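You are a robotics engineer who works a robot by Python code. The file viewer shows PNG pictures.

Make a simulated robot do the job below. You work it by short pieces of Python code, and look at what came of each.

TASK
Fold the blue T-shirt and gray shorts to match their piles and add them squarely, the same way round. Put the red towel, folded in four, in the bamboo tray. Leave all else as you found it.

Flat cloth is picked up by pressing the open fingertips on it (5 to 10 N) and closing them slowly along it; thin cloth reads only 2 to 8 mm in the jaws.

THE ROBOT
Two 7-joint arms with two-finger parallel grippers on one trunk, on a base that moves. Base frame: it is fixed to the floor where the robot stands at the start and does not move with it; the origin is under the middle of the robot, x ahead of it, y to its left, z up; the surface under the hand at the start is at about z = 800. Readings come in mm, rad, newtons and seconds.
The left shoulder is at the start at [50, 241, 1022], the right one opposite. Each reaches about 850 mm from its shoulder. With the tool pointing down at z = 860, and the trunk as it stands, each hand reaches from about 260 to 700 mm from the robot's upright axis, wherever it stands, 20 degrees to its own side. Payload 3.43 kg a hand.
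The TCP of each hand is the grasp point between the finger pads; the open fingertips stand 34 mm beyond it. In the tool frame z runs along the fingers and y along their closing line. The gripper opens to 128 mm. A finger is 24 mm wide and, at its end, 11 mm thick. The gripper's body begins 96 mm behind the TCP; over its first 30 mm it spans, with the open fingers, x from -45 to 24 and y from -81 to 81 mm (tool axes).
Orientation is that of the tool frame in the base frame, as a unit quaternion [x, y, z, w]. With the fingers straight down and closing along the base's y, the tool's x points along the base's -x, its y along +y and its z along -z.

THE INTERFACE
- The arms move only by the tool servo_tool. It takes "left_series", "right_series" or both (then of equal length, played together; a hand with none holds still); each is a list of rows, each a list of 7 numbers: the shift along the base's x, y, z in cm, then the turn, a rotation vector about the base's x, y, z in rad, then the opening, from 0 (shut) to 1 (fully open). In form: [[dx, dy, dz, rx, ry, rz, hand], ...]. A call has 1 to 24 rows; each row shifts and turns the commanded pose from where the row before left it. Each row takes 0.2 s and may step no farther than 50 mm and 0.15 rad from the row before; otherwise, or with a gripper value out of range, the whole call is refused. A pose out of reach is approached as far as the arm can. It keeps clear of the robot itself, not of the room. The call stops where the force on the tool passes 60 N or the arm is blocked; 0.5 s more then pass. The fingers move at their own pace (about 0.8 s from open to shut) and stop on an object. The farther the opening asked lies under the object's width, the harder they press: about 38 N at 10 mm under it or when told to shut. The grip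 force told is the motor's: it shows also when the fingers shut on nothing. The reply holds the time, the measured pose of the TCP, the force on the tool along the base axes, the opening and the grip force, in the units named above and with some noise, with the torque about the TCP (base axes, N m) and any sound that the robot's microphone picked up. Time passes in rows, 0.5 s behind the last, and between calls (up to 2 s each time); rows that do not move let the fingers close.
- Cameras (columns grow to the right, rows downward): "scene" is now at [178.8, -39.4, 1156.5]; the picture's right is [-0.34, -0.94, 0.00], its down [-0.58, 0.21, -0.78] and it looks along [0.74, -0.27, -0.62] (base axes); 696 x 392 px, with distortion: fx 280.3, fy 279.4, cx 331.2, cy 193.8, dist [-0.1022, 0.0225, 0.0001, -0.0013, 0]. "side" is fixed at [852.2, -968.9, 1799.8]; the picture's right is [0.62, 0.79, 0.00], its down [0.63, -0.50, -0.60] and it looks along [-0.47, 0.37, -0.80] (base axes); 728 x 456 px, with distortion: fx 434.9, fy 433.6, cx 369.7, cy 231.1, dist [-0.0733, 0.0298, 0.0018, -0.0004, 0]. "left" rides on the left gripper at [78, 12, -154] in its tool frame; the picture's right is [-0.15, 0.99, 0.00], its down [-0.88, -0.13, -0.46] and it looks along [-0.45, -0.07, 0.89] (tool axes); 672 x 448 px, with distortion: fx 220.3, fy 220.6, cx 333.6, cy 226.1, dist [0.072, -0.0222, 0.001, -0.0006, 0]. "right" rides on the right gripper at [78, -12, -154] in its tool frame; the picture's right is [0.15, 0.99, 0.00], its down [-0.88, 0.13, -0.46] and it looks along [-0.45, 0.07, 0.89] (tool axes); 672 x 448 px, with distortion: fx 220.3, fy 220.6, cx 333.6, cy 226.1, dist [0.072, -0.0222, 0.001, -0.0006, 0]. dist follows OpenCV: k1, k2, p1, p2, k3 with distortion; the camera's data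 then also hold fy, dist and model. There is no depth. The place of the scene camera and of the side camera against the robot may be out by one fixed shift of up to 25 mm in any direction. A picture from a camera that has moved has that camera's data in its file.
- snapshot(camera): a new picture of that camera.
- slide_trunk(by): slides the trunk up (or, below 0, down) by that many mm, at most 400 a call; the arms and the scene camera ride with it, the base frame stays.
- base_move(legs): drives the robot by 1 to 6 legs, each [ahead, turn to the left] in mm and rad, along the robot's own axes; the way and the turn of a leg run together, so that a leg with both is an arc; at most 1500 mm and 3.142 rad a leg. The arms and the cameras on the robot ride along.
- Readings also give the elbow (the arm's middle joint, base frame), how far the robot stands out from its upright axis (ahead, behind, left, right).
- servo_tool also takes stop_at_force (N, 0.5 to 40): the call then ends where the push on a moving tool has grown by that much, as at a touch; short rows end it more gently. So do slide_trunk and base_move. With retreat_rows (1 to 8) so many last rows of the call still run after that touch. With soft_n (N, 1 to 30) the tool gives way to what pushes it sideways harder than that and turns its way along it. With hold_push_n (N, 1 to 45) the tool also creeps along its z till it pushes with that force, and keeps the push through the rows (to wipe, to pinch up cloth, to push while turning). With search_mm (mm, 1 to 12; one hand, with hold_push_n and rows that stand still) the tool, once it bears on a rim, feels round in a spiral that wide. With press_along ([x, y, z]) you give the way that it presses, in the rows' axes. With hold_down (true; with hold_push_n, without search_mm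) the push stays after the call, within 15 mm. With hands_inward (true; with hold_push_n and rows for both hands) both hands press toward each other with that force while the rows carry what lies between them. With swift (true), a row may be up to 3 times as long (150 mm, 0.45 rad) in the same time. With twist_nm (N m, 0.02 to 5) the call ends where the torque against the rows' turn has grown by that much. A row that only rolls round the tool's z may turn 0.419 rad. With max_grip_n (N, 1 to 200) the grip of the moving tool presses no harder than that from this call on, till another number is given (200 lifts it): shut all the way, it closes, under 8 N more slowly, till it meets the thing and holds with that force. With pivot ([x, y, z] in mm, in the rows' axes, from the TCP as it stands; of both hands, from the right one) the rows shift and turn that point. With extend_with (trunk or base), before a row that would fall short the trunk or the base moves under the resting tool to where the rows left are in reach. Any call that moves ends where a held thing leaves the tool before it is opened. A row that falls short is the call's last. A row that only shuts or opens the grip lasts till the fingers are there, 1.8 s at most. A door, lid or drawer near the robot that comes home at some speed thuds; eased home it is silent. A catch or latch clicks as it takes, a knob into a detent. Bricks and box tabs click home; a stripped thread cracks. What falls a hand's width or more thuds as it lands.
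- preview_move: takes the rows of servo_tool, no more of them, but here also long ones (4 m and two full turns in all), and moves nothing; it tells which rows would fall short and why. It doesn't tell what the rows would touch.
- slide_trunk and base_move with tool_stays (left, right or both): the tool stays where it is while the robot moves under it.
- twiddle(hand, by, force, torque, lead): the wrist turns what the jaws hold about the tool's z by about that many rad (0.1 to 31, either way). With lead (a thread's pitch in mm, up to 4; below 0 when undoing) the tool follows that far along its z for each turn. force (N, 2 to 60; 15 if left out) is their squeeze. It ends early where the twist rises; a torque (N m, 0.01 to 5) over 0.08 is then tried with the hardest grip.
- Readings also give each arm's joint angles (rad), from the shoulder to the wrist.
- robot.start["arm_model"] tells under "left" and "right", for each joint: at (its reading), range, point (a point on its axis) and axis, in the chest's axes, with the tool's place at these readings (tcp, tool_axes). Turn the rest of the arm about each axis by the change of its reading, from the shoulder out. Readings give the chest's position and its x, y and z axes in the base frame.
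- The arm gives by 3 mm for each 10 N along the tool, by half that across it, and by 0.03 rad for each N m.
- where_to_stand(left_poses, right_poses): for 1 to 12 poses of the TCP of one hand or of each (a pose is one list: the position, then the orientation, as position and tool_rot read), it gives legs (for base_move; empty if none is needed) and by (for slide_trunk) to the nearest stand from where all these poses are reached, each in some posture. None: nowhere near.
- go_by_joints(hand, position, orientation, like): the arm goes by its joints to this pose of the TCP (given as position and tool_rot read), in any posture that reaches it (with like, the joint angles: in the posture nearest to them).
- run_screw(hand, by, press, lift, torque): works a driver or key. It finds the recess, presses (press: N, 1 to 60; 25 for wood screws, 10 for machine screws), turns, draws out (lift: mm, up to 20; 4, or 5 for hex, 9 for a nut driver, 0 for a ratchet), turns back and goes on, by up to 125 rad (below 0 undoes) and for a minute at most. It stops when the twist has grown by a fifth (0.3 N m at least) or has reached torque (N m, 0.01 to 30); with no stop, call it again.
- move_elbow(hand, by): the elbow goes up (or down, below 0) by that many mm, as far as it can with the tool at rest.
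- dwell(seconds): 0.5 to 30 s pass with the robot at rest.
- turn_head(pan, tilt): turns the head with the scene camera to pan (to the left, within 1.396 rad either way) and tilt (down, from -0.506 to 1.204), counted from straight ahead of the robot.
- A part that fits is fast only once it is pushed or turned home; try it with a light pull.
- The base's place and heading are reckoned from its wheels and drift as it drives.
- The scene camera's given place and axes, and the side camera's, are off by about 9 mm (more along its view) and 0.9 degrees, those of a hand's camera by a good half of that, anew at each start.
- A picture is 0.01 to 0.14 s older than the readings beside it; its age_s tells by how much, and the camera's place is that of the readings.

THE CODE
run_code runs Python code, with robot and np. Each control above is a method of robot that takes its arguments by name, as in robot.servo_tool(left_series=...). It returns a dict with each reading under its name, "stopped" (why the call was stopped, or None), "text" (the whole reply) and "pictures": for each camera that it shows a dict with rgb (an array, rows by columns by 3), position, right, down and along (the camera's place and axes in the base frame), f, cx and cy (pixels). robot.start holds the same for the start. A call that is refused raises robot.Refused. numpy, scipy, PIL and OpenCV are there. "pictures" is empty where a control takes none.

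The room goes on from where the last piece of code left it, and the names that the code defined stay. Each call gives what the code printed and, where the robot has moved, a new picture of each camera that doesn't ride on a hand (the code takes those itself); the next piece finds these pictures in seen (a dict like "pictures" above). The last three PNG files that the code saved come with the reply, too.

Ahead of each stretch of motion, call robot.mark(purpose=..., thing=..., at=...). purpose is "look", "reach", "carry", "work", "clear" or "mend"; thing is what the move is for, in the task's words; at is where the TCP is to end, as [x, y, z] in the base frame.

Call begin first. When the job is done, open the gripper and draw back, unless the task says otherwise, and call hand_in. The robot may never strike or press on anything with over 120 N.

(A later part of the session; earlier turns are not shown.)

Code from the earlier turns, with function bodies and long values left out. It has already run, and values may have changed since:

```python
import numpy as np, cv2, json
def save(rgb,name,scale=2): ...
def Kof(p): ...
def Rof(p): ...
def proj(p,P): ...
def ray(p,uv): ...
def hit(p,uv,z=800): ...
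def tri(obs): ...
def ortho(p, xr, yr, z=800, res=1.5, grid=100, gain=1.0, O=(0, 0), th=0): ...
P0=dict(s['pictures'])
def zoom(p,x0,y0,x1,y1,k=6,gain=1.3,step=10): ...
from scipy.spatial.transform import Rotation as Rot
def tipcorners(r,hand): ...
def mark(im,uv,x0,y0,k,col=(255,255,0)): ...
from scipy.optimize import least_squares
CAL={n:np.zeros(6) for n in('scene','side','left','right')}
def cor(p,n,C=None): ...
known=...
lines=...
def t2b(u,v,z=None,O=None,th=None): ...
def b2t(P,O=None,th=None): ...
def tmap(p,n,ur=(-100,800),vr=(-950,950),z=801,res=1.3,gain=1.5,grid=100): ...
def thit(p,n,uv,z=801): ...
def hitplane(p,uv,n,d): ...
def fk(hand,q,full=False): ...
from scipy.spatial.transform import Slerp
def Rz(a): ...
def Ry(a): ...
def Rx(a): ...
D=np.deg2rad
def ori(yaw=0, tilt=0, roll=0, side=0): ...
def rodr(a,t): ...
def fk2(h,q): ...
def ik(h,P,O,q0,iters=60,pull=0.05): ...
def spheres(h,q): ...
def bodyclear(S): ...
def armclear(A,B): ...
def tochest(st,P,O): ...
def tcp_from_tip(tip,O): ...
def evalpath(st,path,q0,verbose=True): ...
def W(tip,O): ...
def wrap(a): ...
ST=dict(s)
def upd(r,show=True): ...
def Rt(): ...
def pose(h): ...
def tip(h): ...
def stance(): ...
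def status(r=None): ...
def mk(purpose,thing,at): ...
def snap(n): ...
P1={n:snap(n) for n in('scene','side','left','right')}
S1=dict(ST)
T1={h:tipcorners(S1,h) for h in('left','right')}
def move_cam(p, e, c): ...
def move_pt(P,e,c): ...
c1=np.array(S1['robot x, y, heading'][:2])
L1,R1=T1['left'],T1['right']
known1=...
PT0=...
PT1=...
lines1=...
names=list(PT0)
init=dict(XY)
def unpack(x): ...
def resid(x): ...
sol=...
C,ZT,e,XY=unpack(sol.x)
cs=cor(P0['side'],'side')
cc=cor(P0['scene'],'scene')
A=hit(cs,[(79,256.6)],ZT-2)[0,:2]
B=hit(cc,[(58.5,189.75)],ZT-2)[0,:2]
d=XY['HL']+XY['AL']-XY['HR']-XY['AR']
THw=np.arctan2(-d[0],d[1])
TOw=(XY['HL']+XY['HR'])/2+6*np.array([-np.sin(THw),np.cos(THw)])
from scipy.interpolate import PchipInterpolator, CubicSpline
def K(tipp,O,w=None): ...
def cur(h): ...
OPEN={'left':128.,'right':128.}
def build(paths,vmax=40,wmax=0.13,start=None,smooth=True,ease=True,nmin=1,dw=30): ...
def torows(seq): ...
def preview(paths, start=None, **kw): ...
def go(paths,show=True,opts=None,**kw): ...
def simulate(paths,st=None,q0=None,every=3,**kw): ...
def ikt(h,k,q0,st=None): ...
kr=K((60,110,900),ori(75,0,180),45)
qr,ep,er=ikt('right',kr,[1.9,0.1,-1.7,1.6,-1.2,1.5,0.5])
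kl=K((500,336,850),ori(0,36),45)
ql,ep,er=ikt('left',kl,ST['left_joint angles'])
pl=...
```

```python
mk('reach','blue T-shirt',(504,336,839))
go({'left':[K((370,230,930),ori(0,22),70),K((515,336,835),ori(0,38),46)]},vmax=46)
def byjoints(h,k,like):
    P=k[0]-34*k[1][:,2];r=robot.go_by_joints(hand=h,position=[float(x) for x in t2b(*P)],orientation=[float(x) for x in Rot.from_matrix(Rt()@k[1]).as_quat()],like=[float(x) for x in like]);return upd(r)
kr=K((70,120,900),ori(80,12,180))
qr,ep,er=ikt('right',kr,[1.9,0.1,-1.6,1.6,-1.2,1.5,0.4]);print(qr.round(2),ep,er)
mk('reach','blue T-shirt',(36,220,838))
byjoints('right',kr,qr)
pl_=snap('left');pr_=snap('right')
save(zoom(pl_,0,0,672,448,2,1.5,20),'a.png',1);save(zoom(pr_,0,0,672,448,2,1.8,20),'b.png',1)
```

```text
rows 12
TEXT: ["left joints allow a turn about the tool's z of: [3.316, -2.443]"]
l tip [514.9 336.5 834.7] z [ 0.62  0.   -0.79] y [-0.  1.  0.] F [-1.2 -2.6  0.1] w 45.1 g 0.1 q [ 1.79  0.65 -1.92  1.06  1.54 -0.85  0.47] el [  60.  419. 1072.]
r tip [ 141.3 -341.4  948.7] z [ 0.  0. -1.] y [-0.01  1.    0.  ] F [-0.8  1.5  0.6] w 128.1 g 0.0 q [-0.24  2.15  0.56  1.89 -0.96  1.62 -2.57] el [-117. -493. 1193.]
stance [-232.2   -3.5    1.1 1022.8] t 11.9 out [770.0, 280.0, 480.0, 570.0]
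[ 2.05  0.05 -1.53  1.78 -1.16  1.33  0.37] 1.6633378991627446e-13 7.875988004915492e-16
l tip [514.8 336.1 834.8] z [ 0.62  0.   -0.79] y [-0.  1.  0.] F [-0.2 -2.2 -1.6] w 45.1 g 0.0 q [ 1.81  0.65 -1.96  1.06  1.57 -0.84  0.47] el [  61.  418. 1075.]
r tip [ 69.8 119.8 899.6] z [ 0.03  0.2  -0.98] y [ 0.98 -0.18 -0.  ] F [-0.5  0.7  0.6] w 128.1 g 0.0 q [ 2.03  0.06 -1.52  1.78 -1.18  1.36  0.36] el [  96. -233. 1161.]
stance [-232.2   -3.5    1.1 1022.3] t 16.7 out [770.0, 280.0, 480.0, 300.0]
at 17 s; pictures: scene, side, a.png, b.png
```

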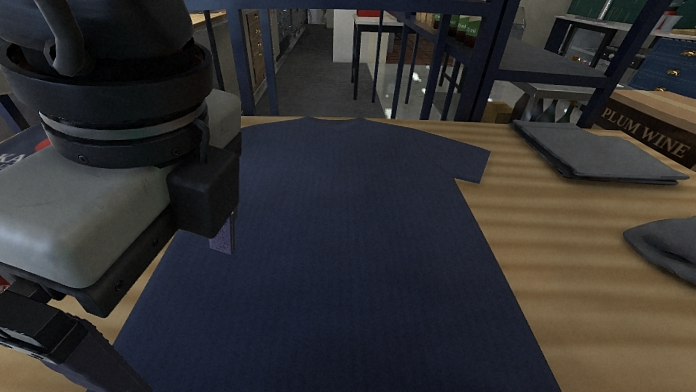

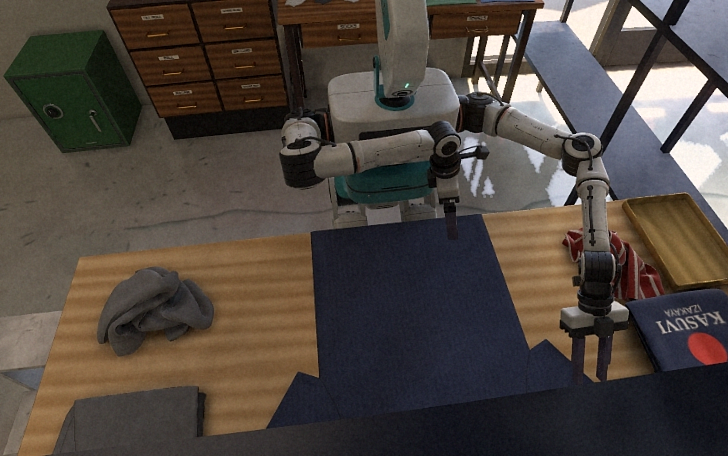

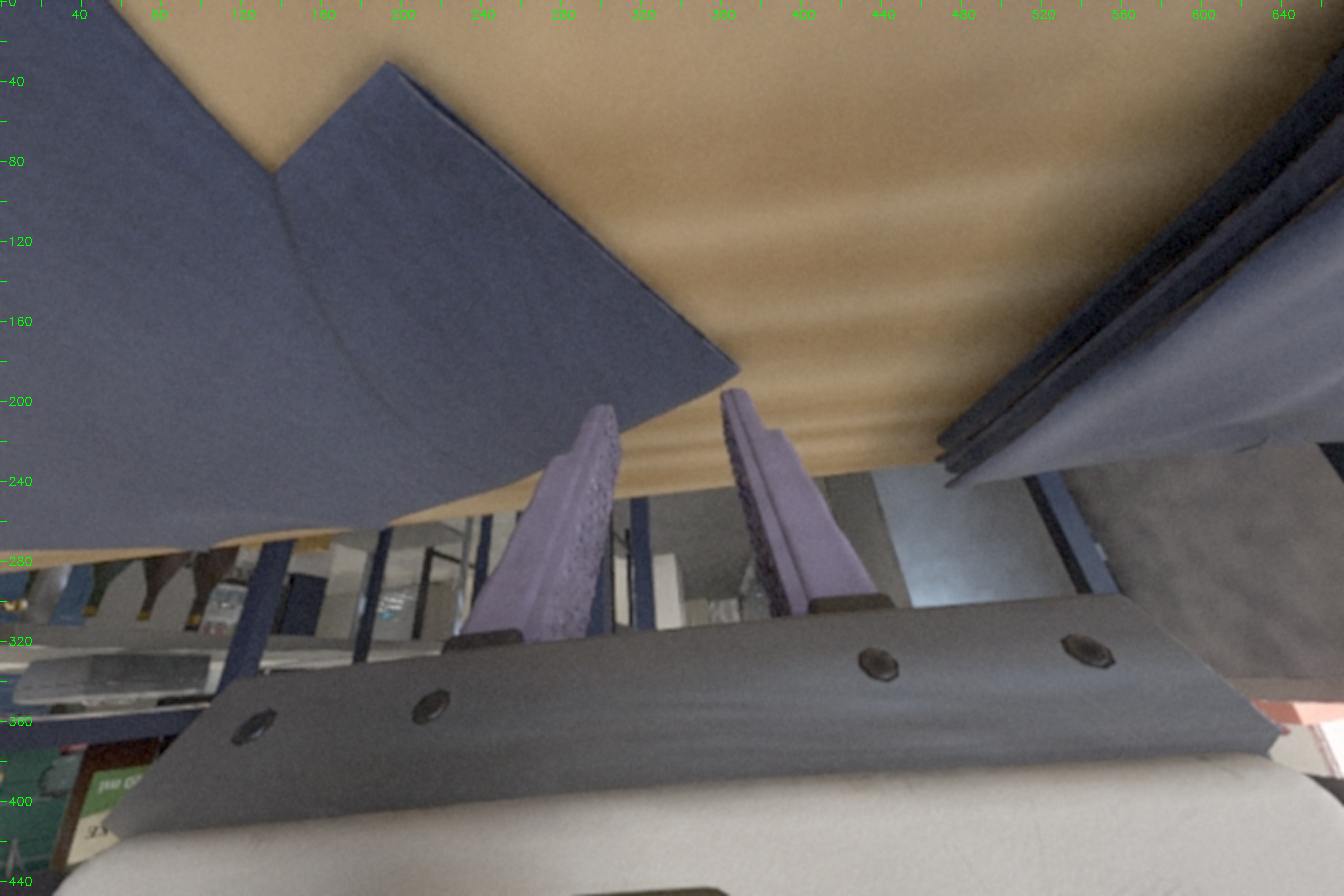

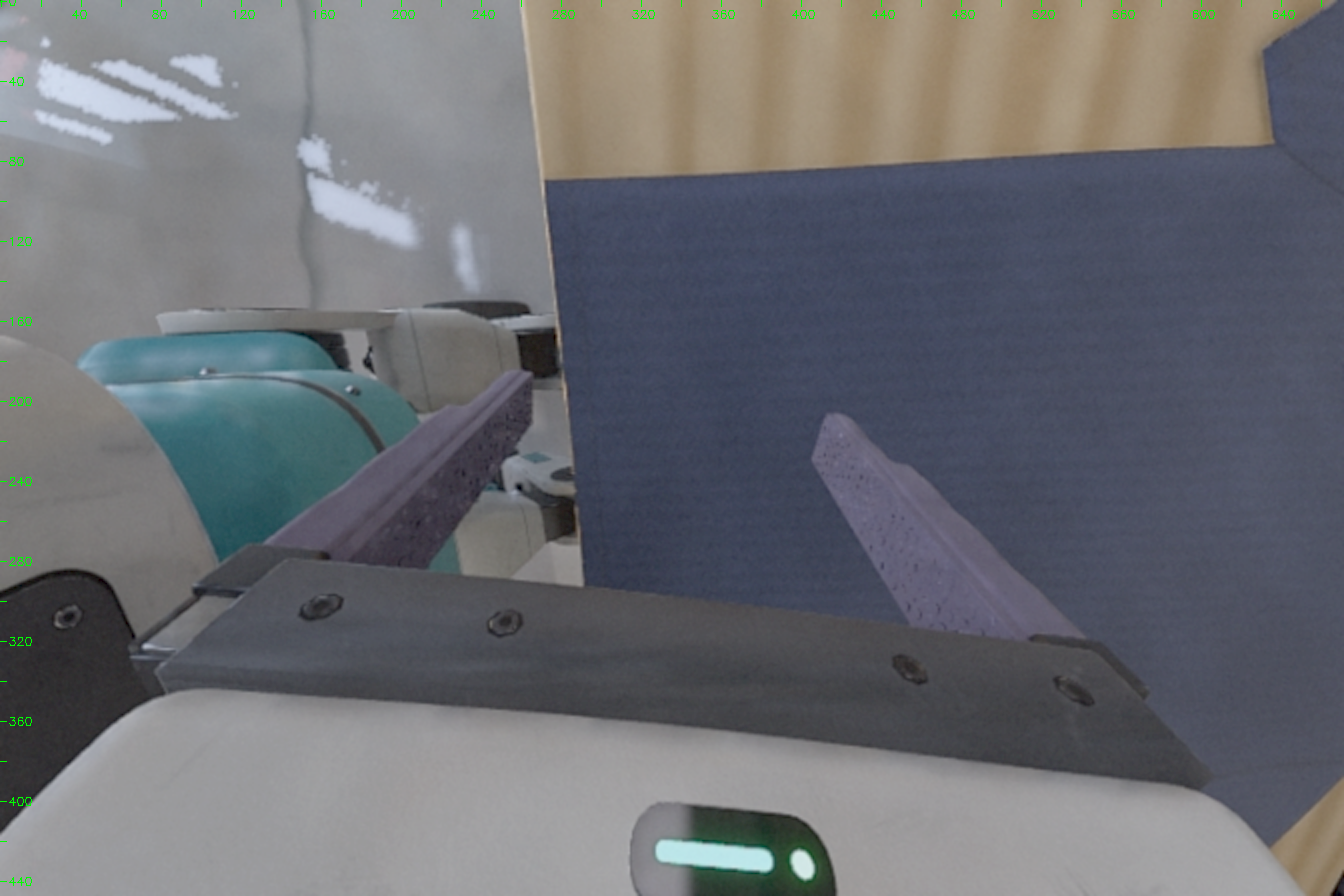

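```python
for z in(800,802,804):
    print(z,thit(pl_,'left',[(369.5,184.5),(193.5,30),(136.5,86.5)],z).round(1)[:,:2].ravel(),thit(pr_,'right',[(272,90),(636.5,71.5),(631,25)],z).round(1)[:,:2].ravel())
sc=seen['scene']
save(zoom(sc,490,100,696,200,7,1.6),'a.png',1)
```

```text
800 [535.5 373.2 397.3 287.4 416.5 242.3] [  1.  243.9 418.6 245.1 401.2 291.8]
802 [532.6 372.7 396.5 288.3 415.4 243.9] [  1.4 243.3 416.2 244.5 398.9 290.8]
804 [529.6 372.3 395.7 289.2 414.3 245.5] [  1.9 242.7 413.8 243.9 396.6 289.9]
at 17 s; pictures: a.png
```

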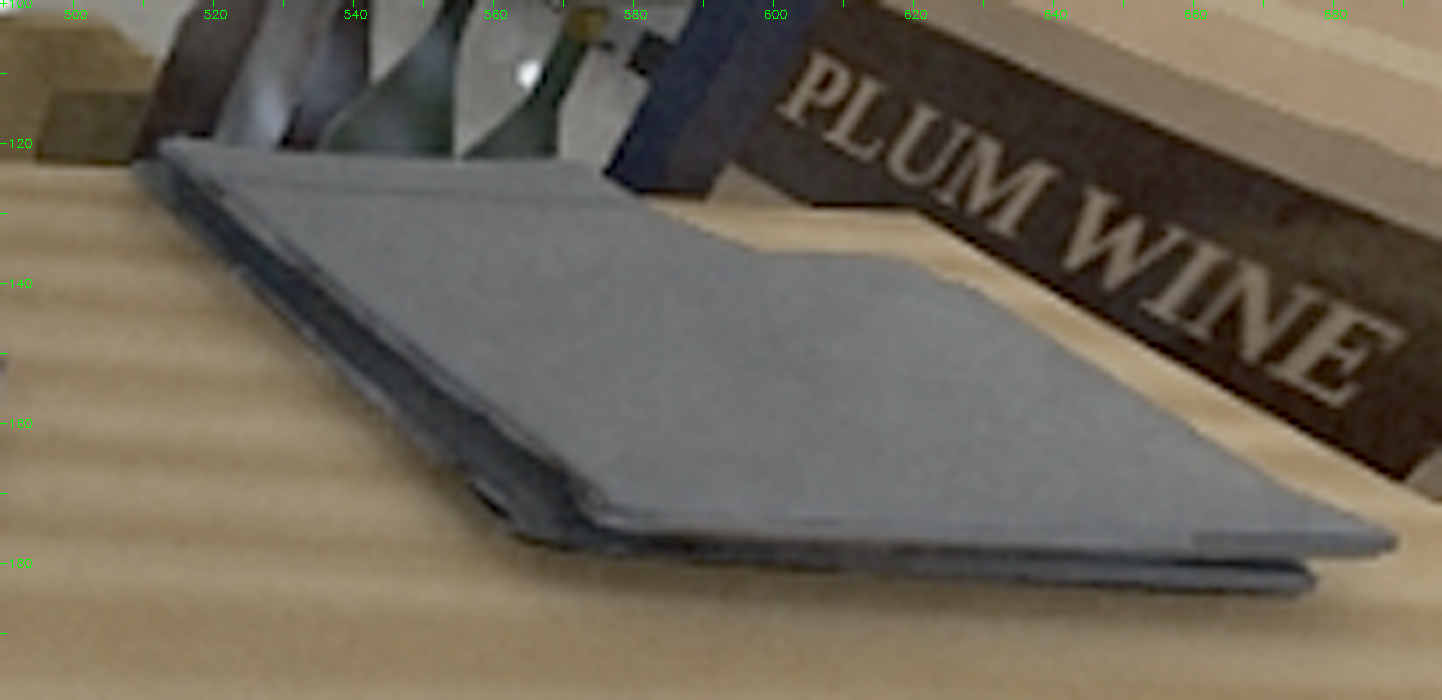

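```python
mk('reach','blue T-shirt',(510,334,837))
go({'left':[K((524,335,826),ori(0,38),46),K((531,334,816),ori(0,38),46)],'right':[K((45,205,850),ori(88,14,180),50),K((36,231,812),ori(90,14,180),40)]},vmax=35,dw=22)
def press(hands,n=7,rows=5,along=(0,0,-1)):
    r=robot.servo_tool(**{h+'_series':[[0,0,0,0,0,0,OPEN[h]/128]]*rows for h in hands},hold_push_n=n,press_along=list(along));return upd(r)
def pinch(shifts,n=7,pre=5,nclose=7,post=3,along=(0,0,-1)):
    a={}
    for h,sh in shifts.items():
        w0=OPEN[h];d=Rt()@np.r_[sh,0][:3]/10/nclose
        ws=np.linspace(w0,0,nclose+1)[1:];ws[ws<12.5]=0
        a[h+'_series']=[[0,0,0,0,0,0,w0/128]]*pre+[[float(d[0]),float(d[1]),0,0,0,0,float(w/128)] for w in ws]+[[0,0,0,0,0,0,0]]*post
    r=robot.servo_tool(**a,hold_push_n=n,press_along=list(along))
    for h in shifts: OPEN[h]=0
    return upd(r)
pinch({'left':(0,-18),'right':(12,0)},pre=7)
pl_=snap('left');pr_=snap('right')
save(zoom(pl_,100,0,572,330,3,1.6,20),'a.png',1);save(zoom(pr_,100,0,572,330,3,1.9,20),'b.png',1)
```

```text
rows 6
TEXT: ["left joints allow a turn about the tool's z of: [3.316, -2.618]", "right joints allow a turn about the tool's z of: [0.349, -3.316]"]
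l tip [531.1 333.4 816. ] z [ 0.62 -0.   -0.79] y [0. 1. 0.] F [-1.9 -1.8  0.4] w 45.1 g 0.1 q [ 1.74  0.58 -1.92  0.94  1.6  -0.82  0.39] el [  73.  402. 1060.]
r tip [ 36.6 231.2 812.1] z [ 0.    0.24 -0.97] y [1.   0.01 0.  ] F [-0.3 -0.1  1.4] w 40.2 g 0.0 q [ 1.87 -0.3  -1.62  1.54 -1.35  1.21  0.27] el [  94. -127. 1107.]
stance [-232.2   -3.5    1.1 1022.5] t 18.4 out [780.0, 280.0, 460.0, 300.0]
TEXT: ['left_mean force: [-0.26, 2.23, 7.05]', 'right_mean force: [-3.3, 2.04, 7.07]', "left joints allow a turn about the tool's z of: [3.316, -2.443]", "right joints allow a turn about the tool's z of: [0.873, -3.142]"]
l tip [531.5 318.1 809.3] z [ 0.63  0.   -0.78] y [0.   1.   0.01] F [-1.4  1.7  7. ] w 3.8 g 3.6 q [ 1.73  0.57 -1.93  0.96  1.55 -0.8   0.46] el [  76.  398. 1058.]
r tip [ 46.6 231.6 805.5] z [-0.    0.25 -0.97] y [ 1.  0. -0.] F [-3.9  0.   7.3] w 3.8 g 7.6 q [ 1.84 -0.28 -1.64  1.53 -1.36  1.19  0.24] el [  98. -131. 1100.]
stance [-232.2   -3.5    1.1 1022.5] t 21.9 out [780.0, 280.0, 460.0, 300.0]
at 22 s; pictures: scene, side, a.png, b.png
```

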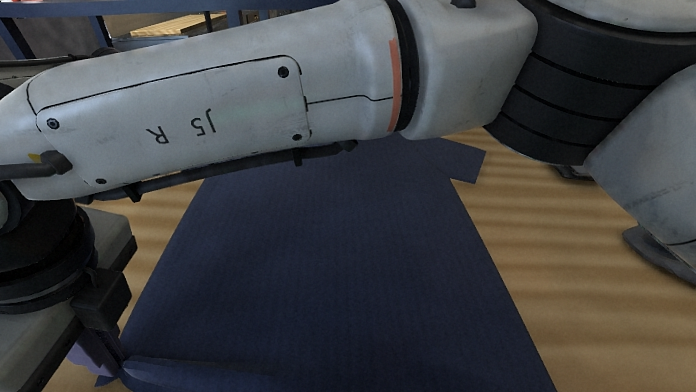

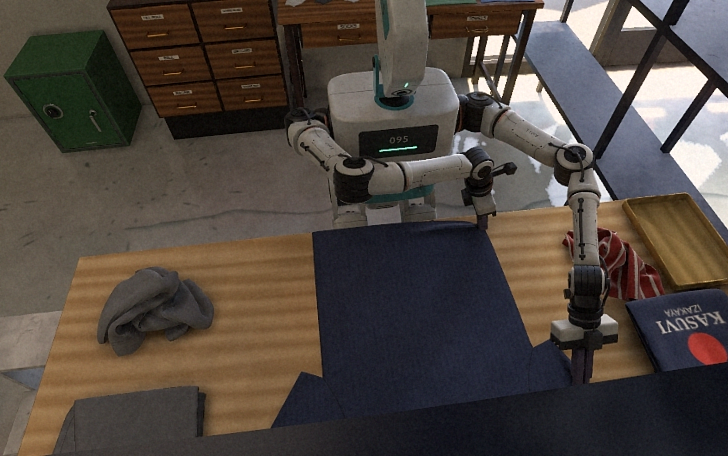

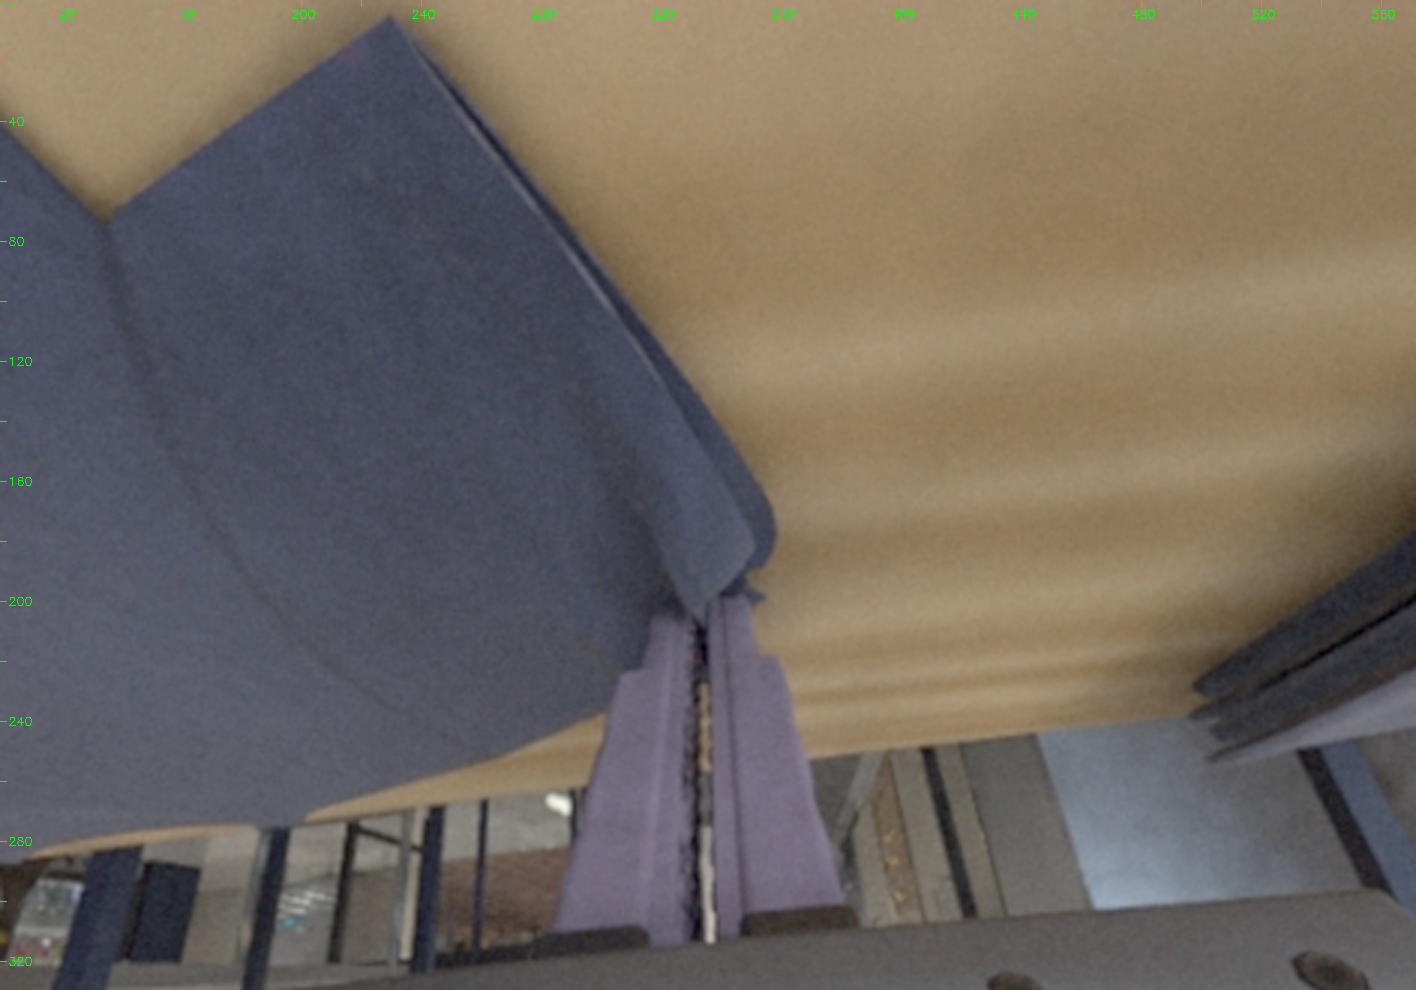

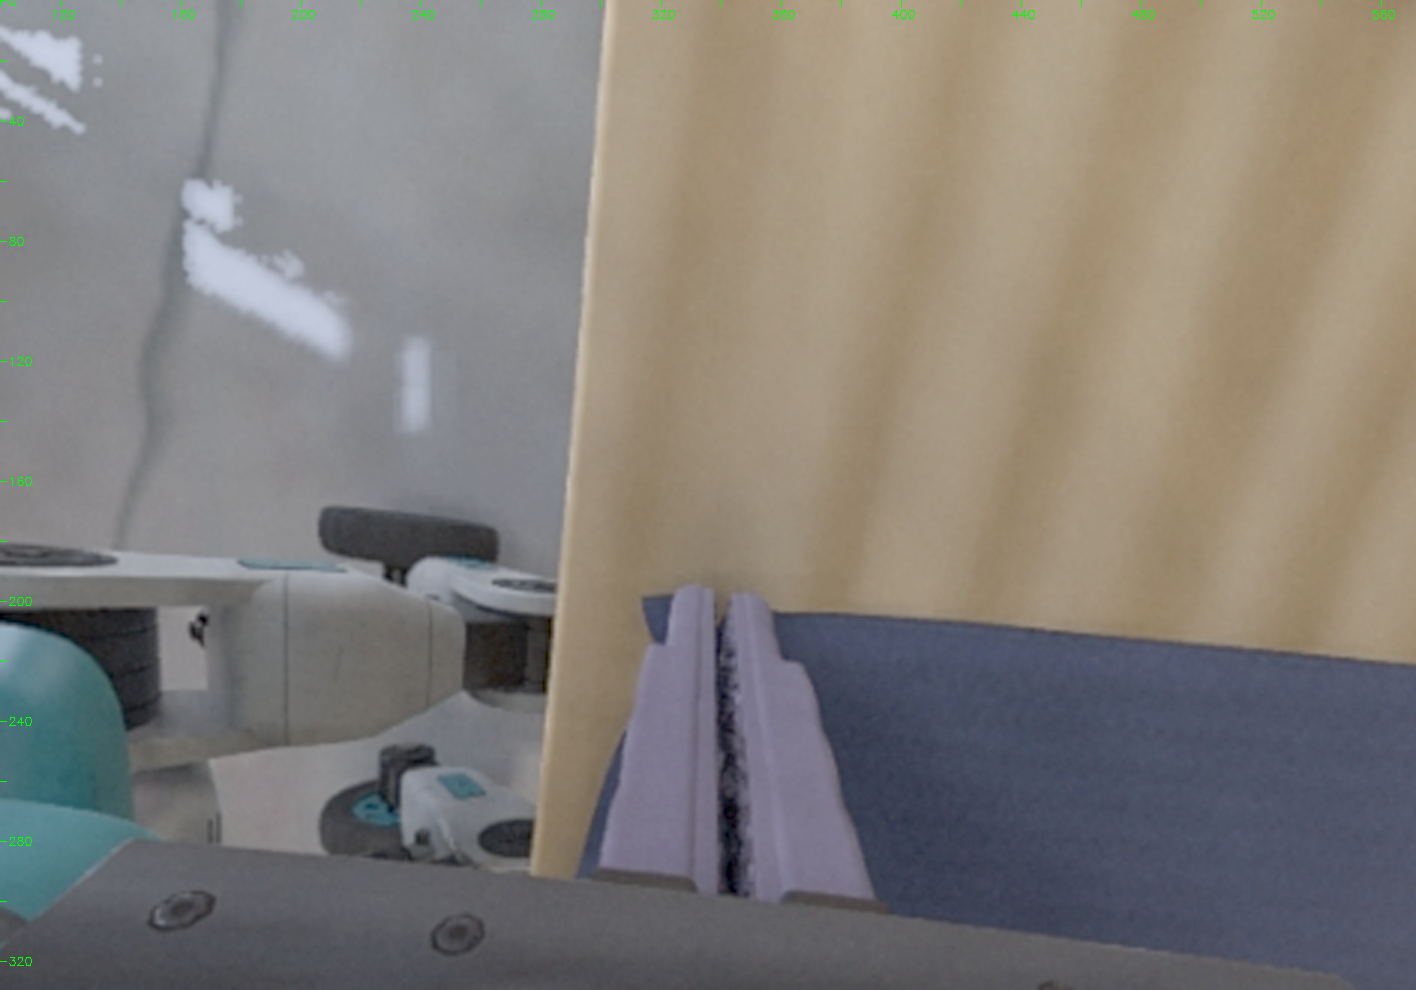

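```python
def sidemap(p=None,ur=(-100,560),vr=(-450,450),res=0.7,z=802,grid=50,gain=1.8,name='a.png'):
    im=tmap(p or snap('side'),'side',ur,vr,z=z,res=res,grid=grid,gain=gain)
    if name: save(im,name,1)
    return im
sidemap();
```

```text
at 22 s; pictures: a.png
```

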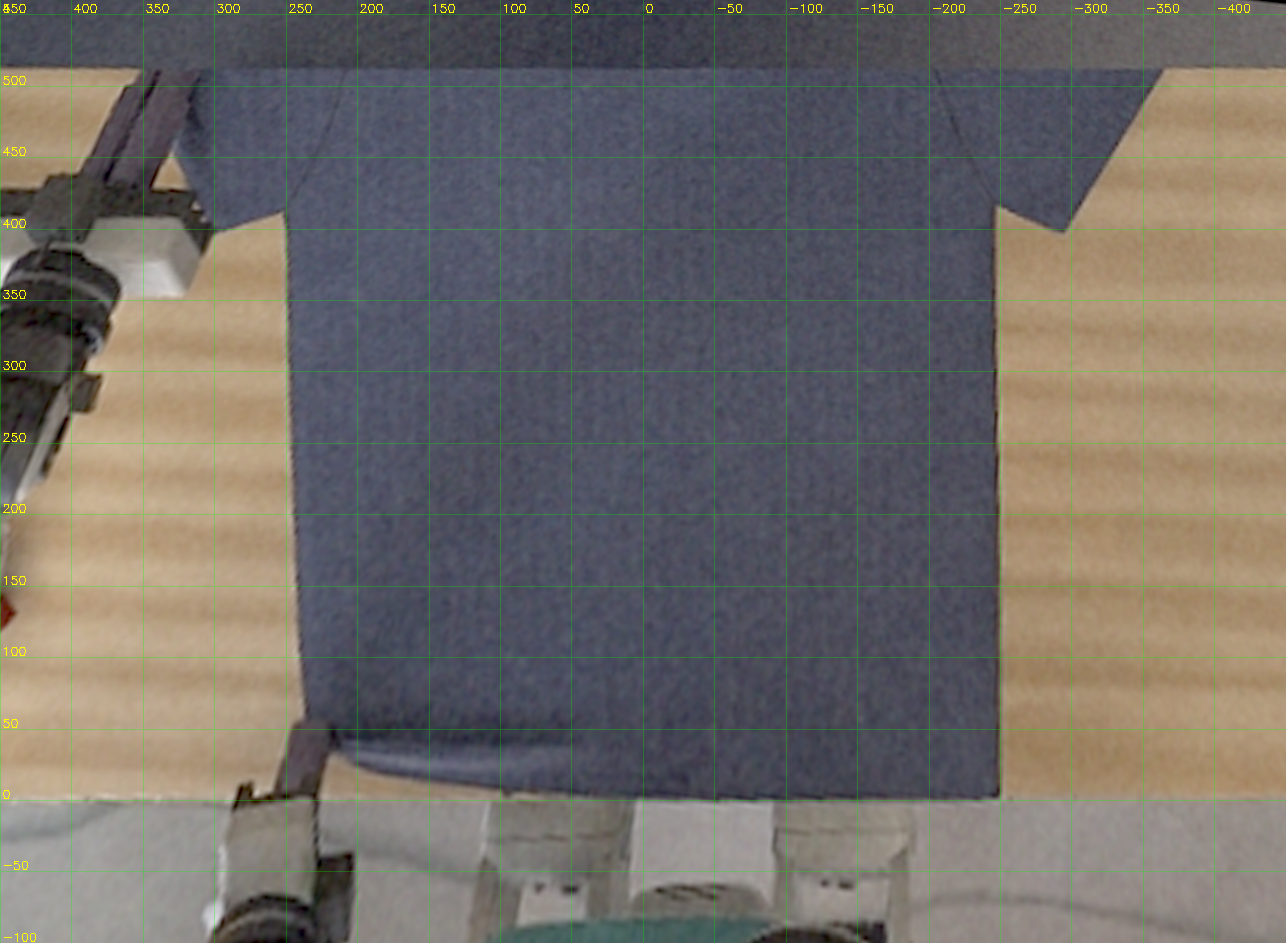

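```python
mk('work','blue T-shirt',(505,-15,835))
pl={'left':[K((531,255,905),ori(-4,42),0),K((531,143,962),ori(-10,46),0),K((531,40,910),ori(-16,48),0),K((531,-2,850),ori(-19,49),0)],
    'right':[K((46,195,855),ori(90,22,180),0),K((46,137,882),ori(90,36,180),0),K((46,82,858),ori(90,50,180),0),K((46,60,830),ori(90,58,180),0)]}
preview(pl)
go(pl,vmax=26)
sidemap()
pl_=snap('left');pr_=snap('right')
save(zoom(pl_,0,0,672,330,2,1.6,20),'b.png',1);save(zoom(pr_,0,0,672,330,2,1.9,20),'c.png',1)
```

```text
every row is in reach
rows 18
TEXT: ["left joints allow a turn about the tool's z of: [3.665, -2.269]", "right joints allow a turn about the tool's z of: [3.142, -4.189]"]
l tip [531.2  -3.7 842.9] z [ 0.71 -0.25 -0.66] y [ 0.32  0.95 -0.01] F [-0.9 -2.2 -0.1] w 2.4 g 37.6 q [ 1.73  0.1  -1.91  0.96  1.34 -0.68  0.76] el [ 117.  259. 1066.]
r tip [ 47.5  60.2 826.1] z [ 0.01  0.84 -0.54] y [ 1.   -0.01  0.  ] F [-0.9 -0.8  2.8] w 3.8 g 6.6 q [ 1.44  0.9  -1.67  2.45 -1.81  0.51  0.04] el [  30. -467.  994.]
stance [-232.2   -3.5    1.1 1024.2] t 26.0 out [780.0, 280.0, 330.0, 530.0]
at 26 s; pictures: scene, side, a.png, b.png, c.png
```

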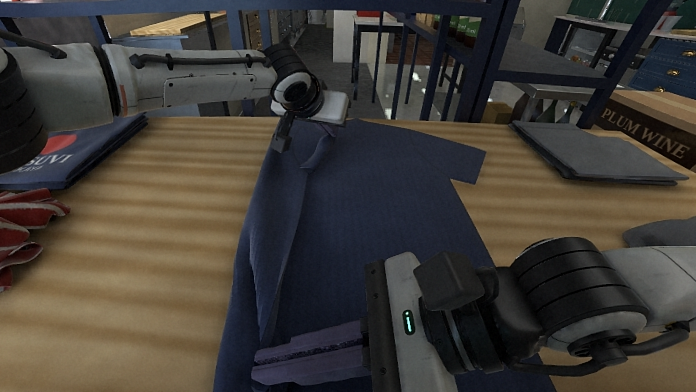

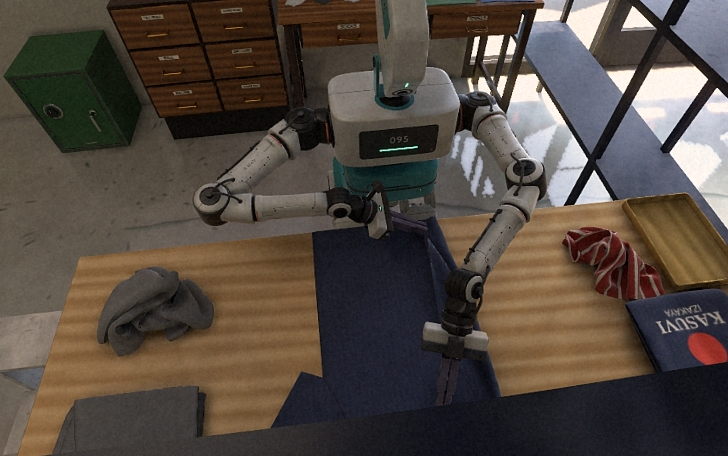

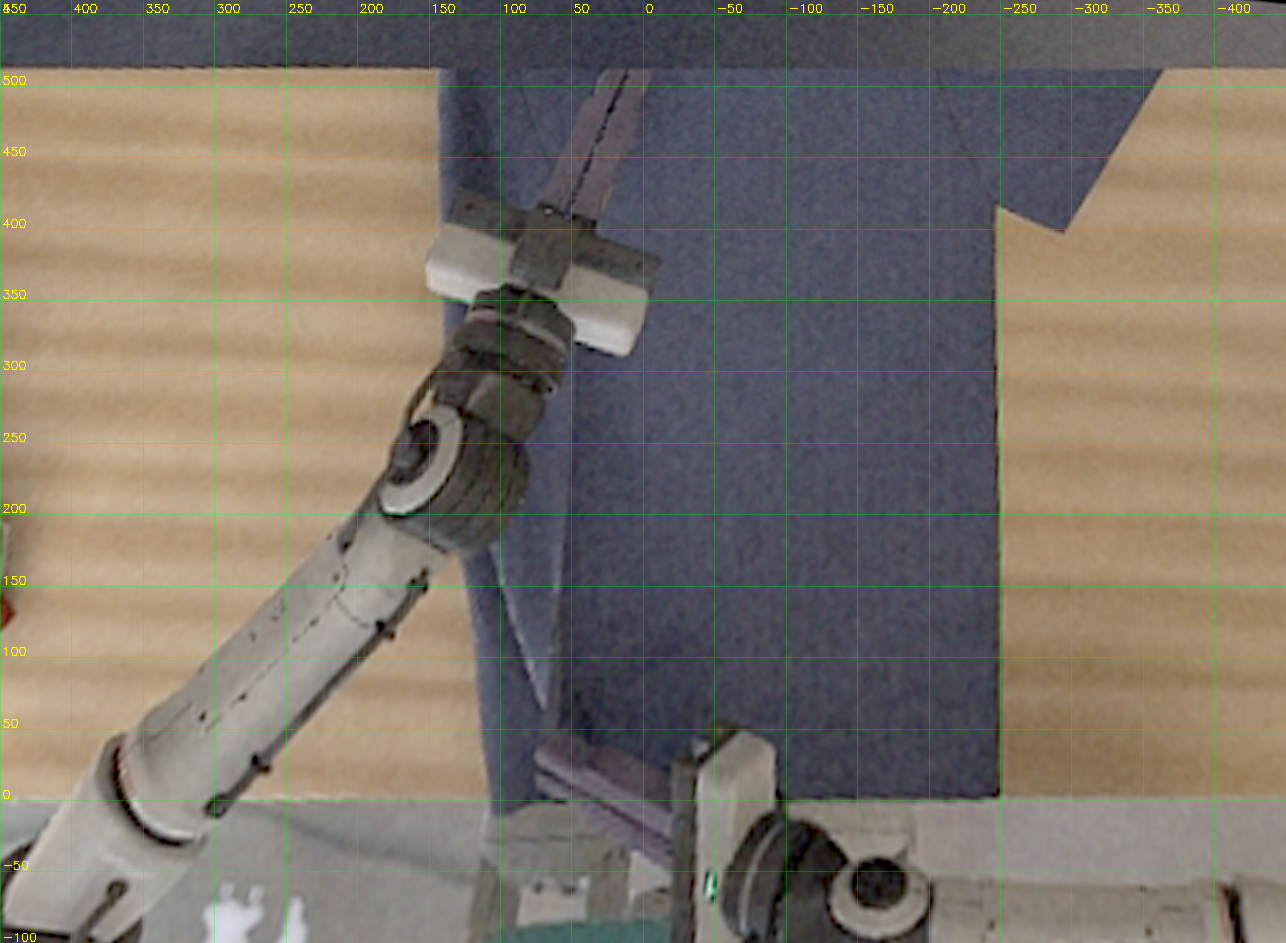

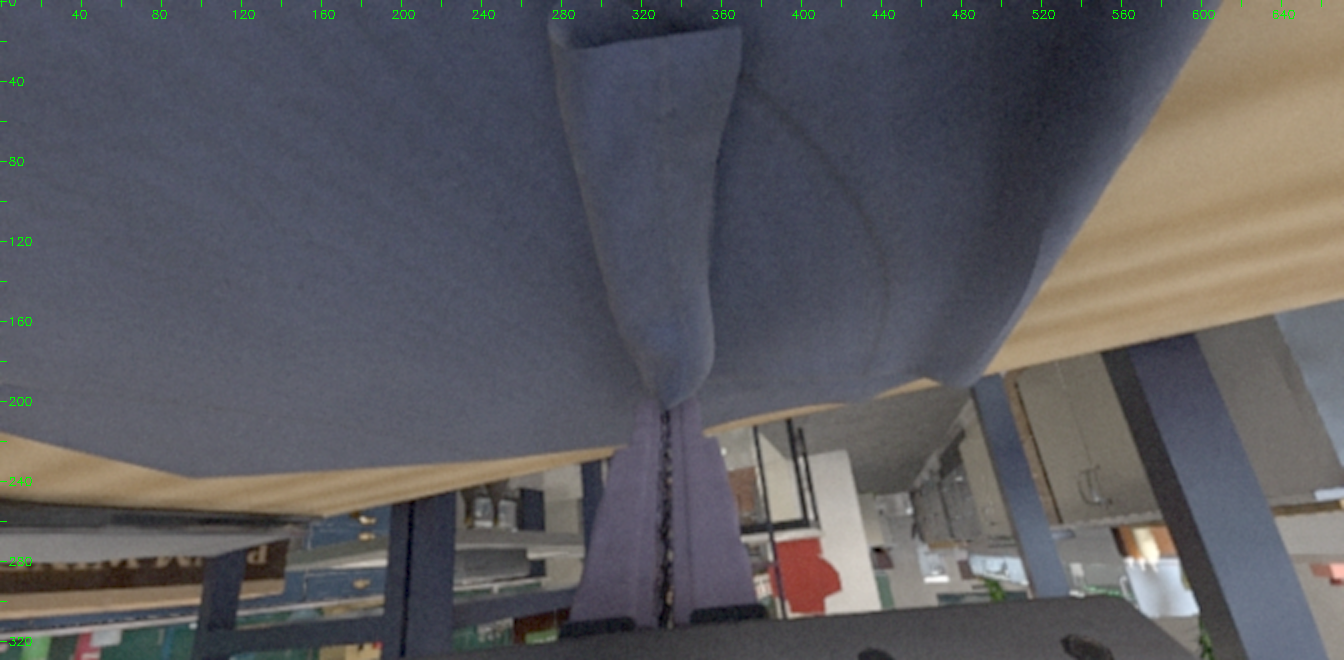

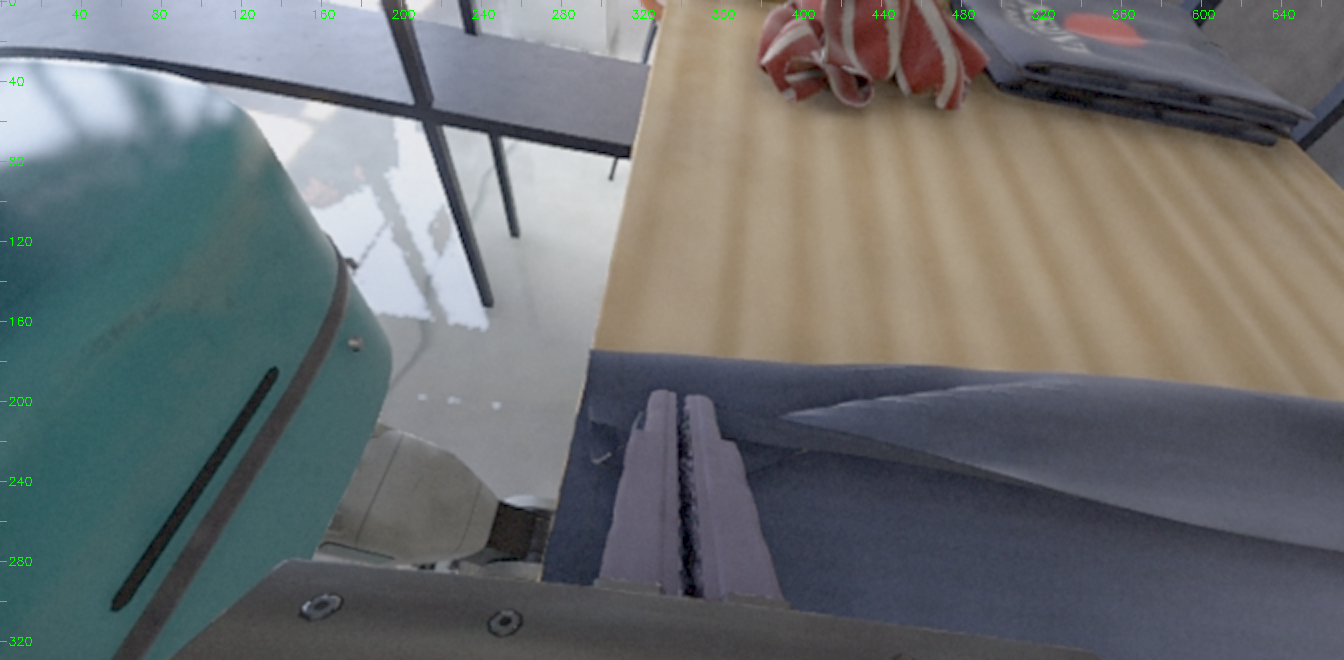

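```python
save(zoom(seen['scene'],190,100,400,392,4,2.2),'a.png',1)
save(zoom(pr_,260,150,672,330,3,2.2),'b.png',1)
save(zoom(seen['side'],380,200,520,410,5,2.4),'c.png',1)
```

```text
at 26 s; pictures: a.png, b.png, c.png
```

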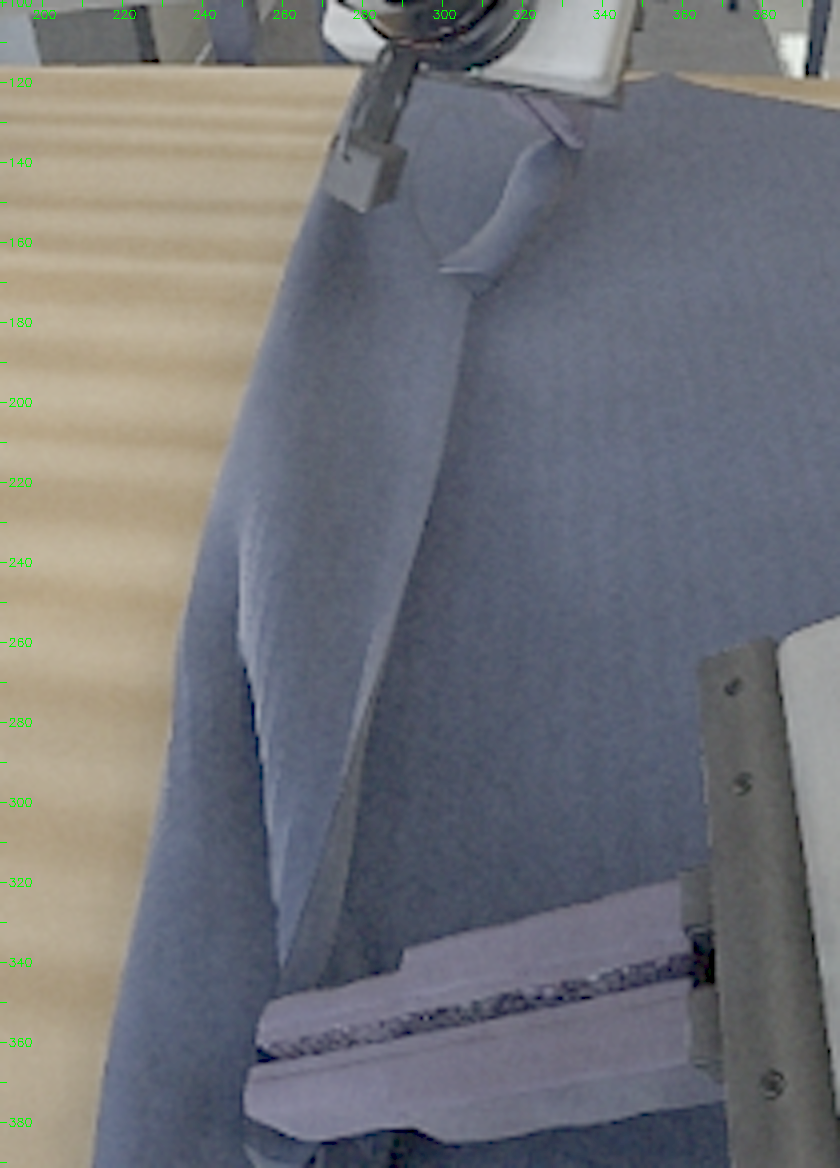

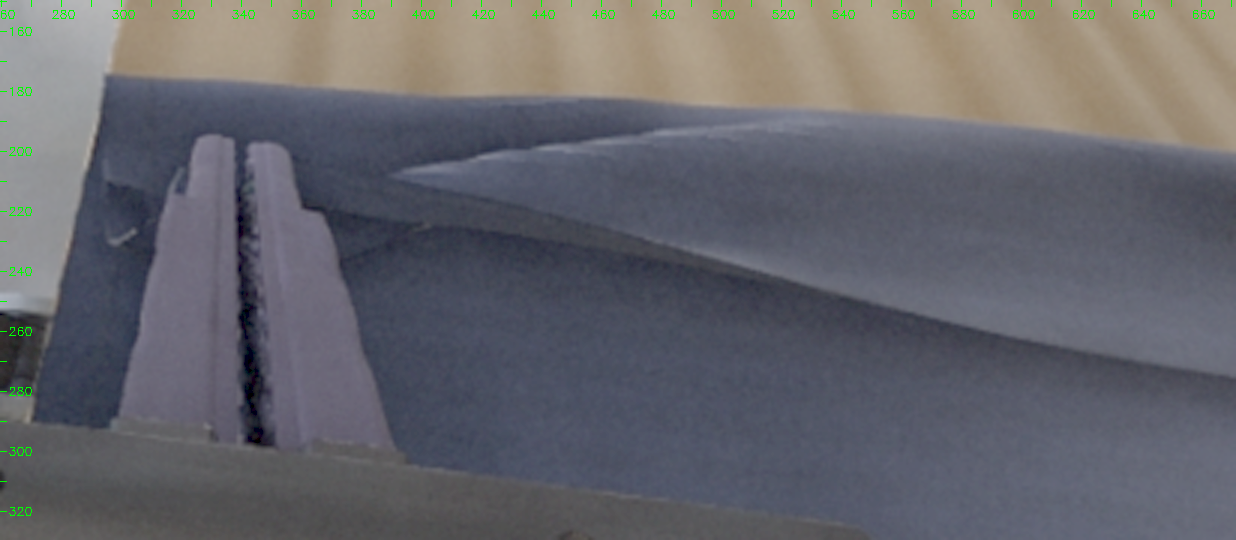

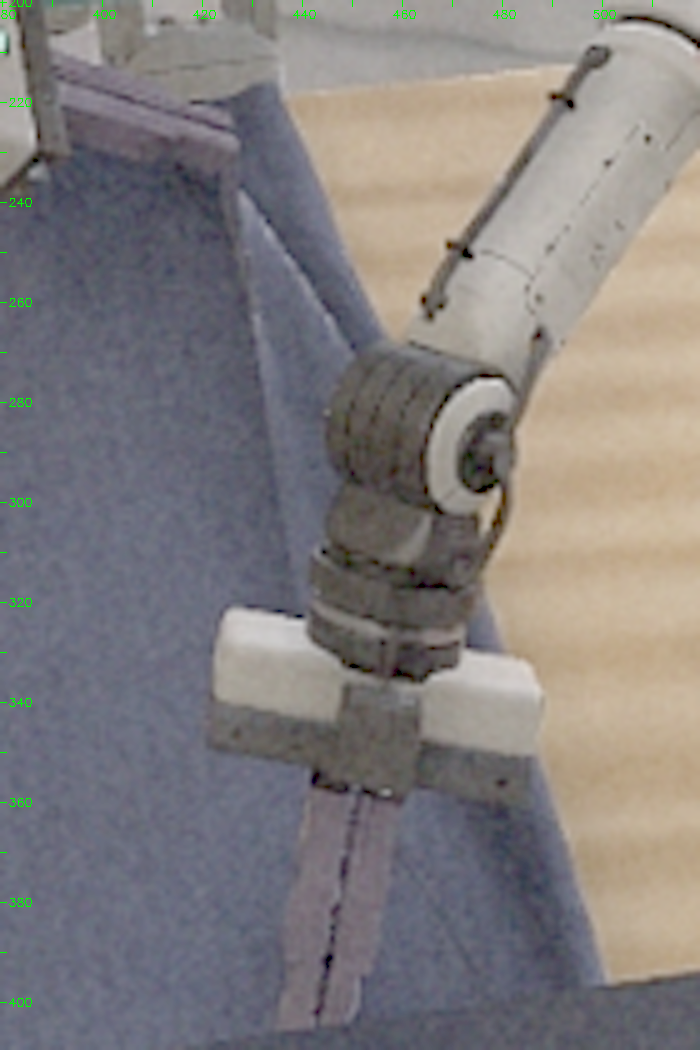

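```python
mk('work','blue T-shirt',(505,-15,845))
pl={'left':[K((531,-24,826),ori(-19,50,60),0)],'right':[K((40,82,840),ori(90,66,180),0)]}
preview(pl)
go(pl,vmax=12,wmax=0.14)
save(zoom(snap('right'),160,100,672,330,2.5,2.2),'b.png',1)
save(zoom(snap('left'),100,0,612,300,2.5,2.0),'c.png',1)
sidemap(vr=(-300,300));
```

```text
every row is in reach
rows 9
TEXT: ["left joints allow a turn about the tool's z of: [2.793, -3.316]", "right joints allow a turn about the tool's z of: [3.142, -4.014]"]
l tip [530.8 -24.  826.6] z [ 0.72 -0.24 -0.65] y [0.69 0.29 0.66] F [-0.7 -2.4 -1.7] w 2.4 g 37.5 q [ 1.74  0.03 -2.02  0.93  1.34 -0.62 -0.18] el [ 117.  238. 1066.]
r tip [ 40.4  81.7 840.8] z [ 0.    0.91 -0.4 ] y [1. 0. 0.] F [-0.4 -2.9  0.9] w 3.8 g 7.7 q [ 1.32  0.89 -1.64  2.44 -1.92  0.37  0.04] el [  27. -465.  970.]
stance [-232.2   -3.5    1.1 1022.8] t 28.3 out [780.0, 280.0, 310.0, 530.0]
at 29 s; pictures: scene, side, b.png, c.png, a.png
```

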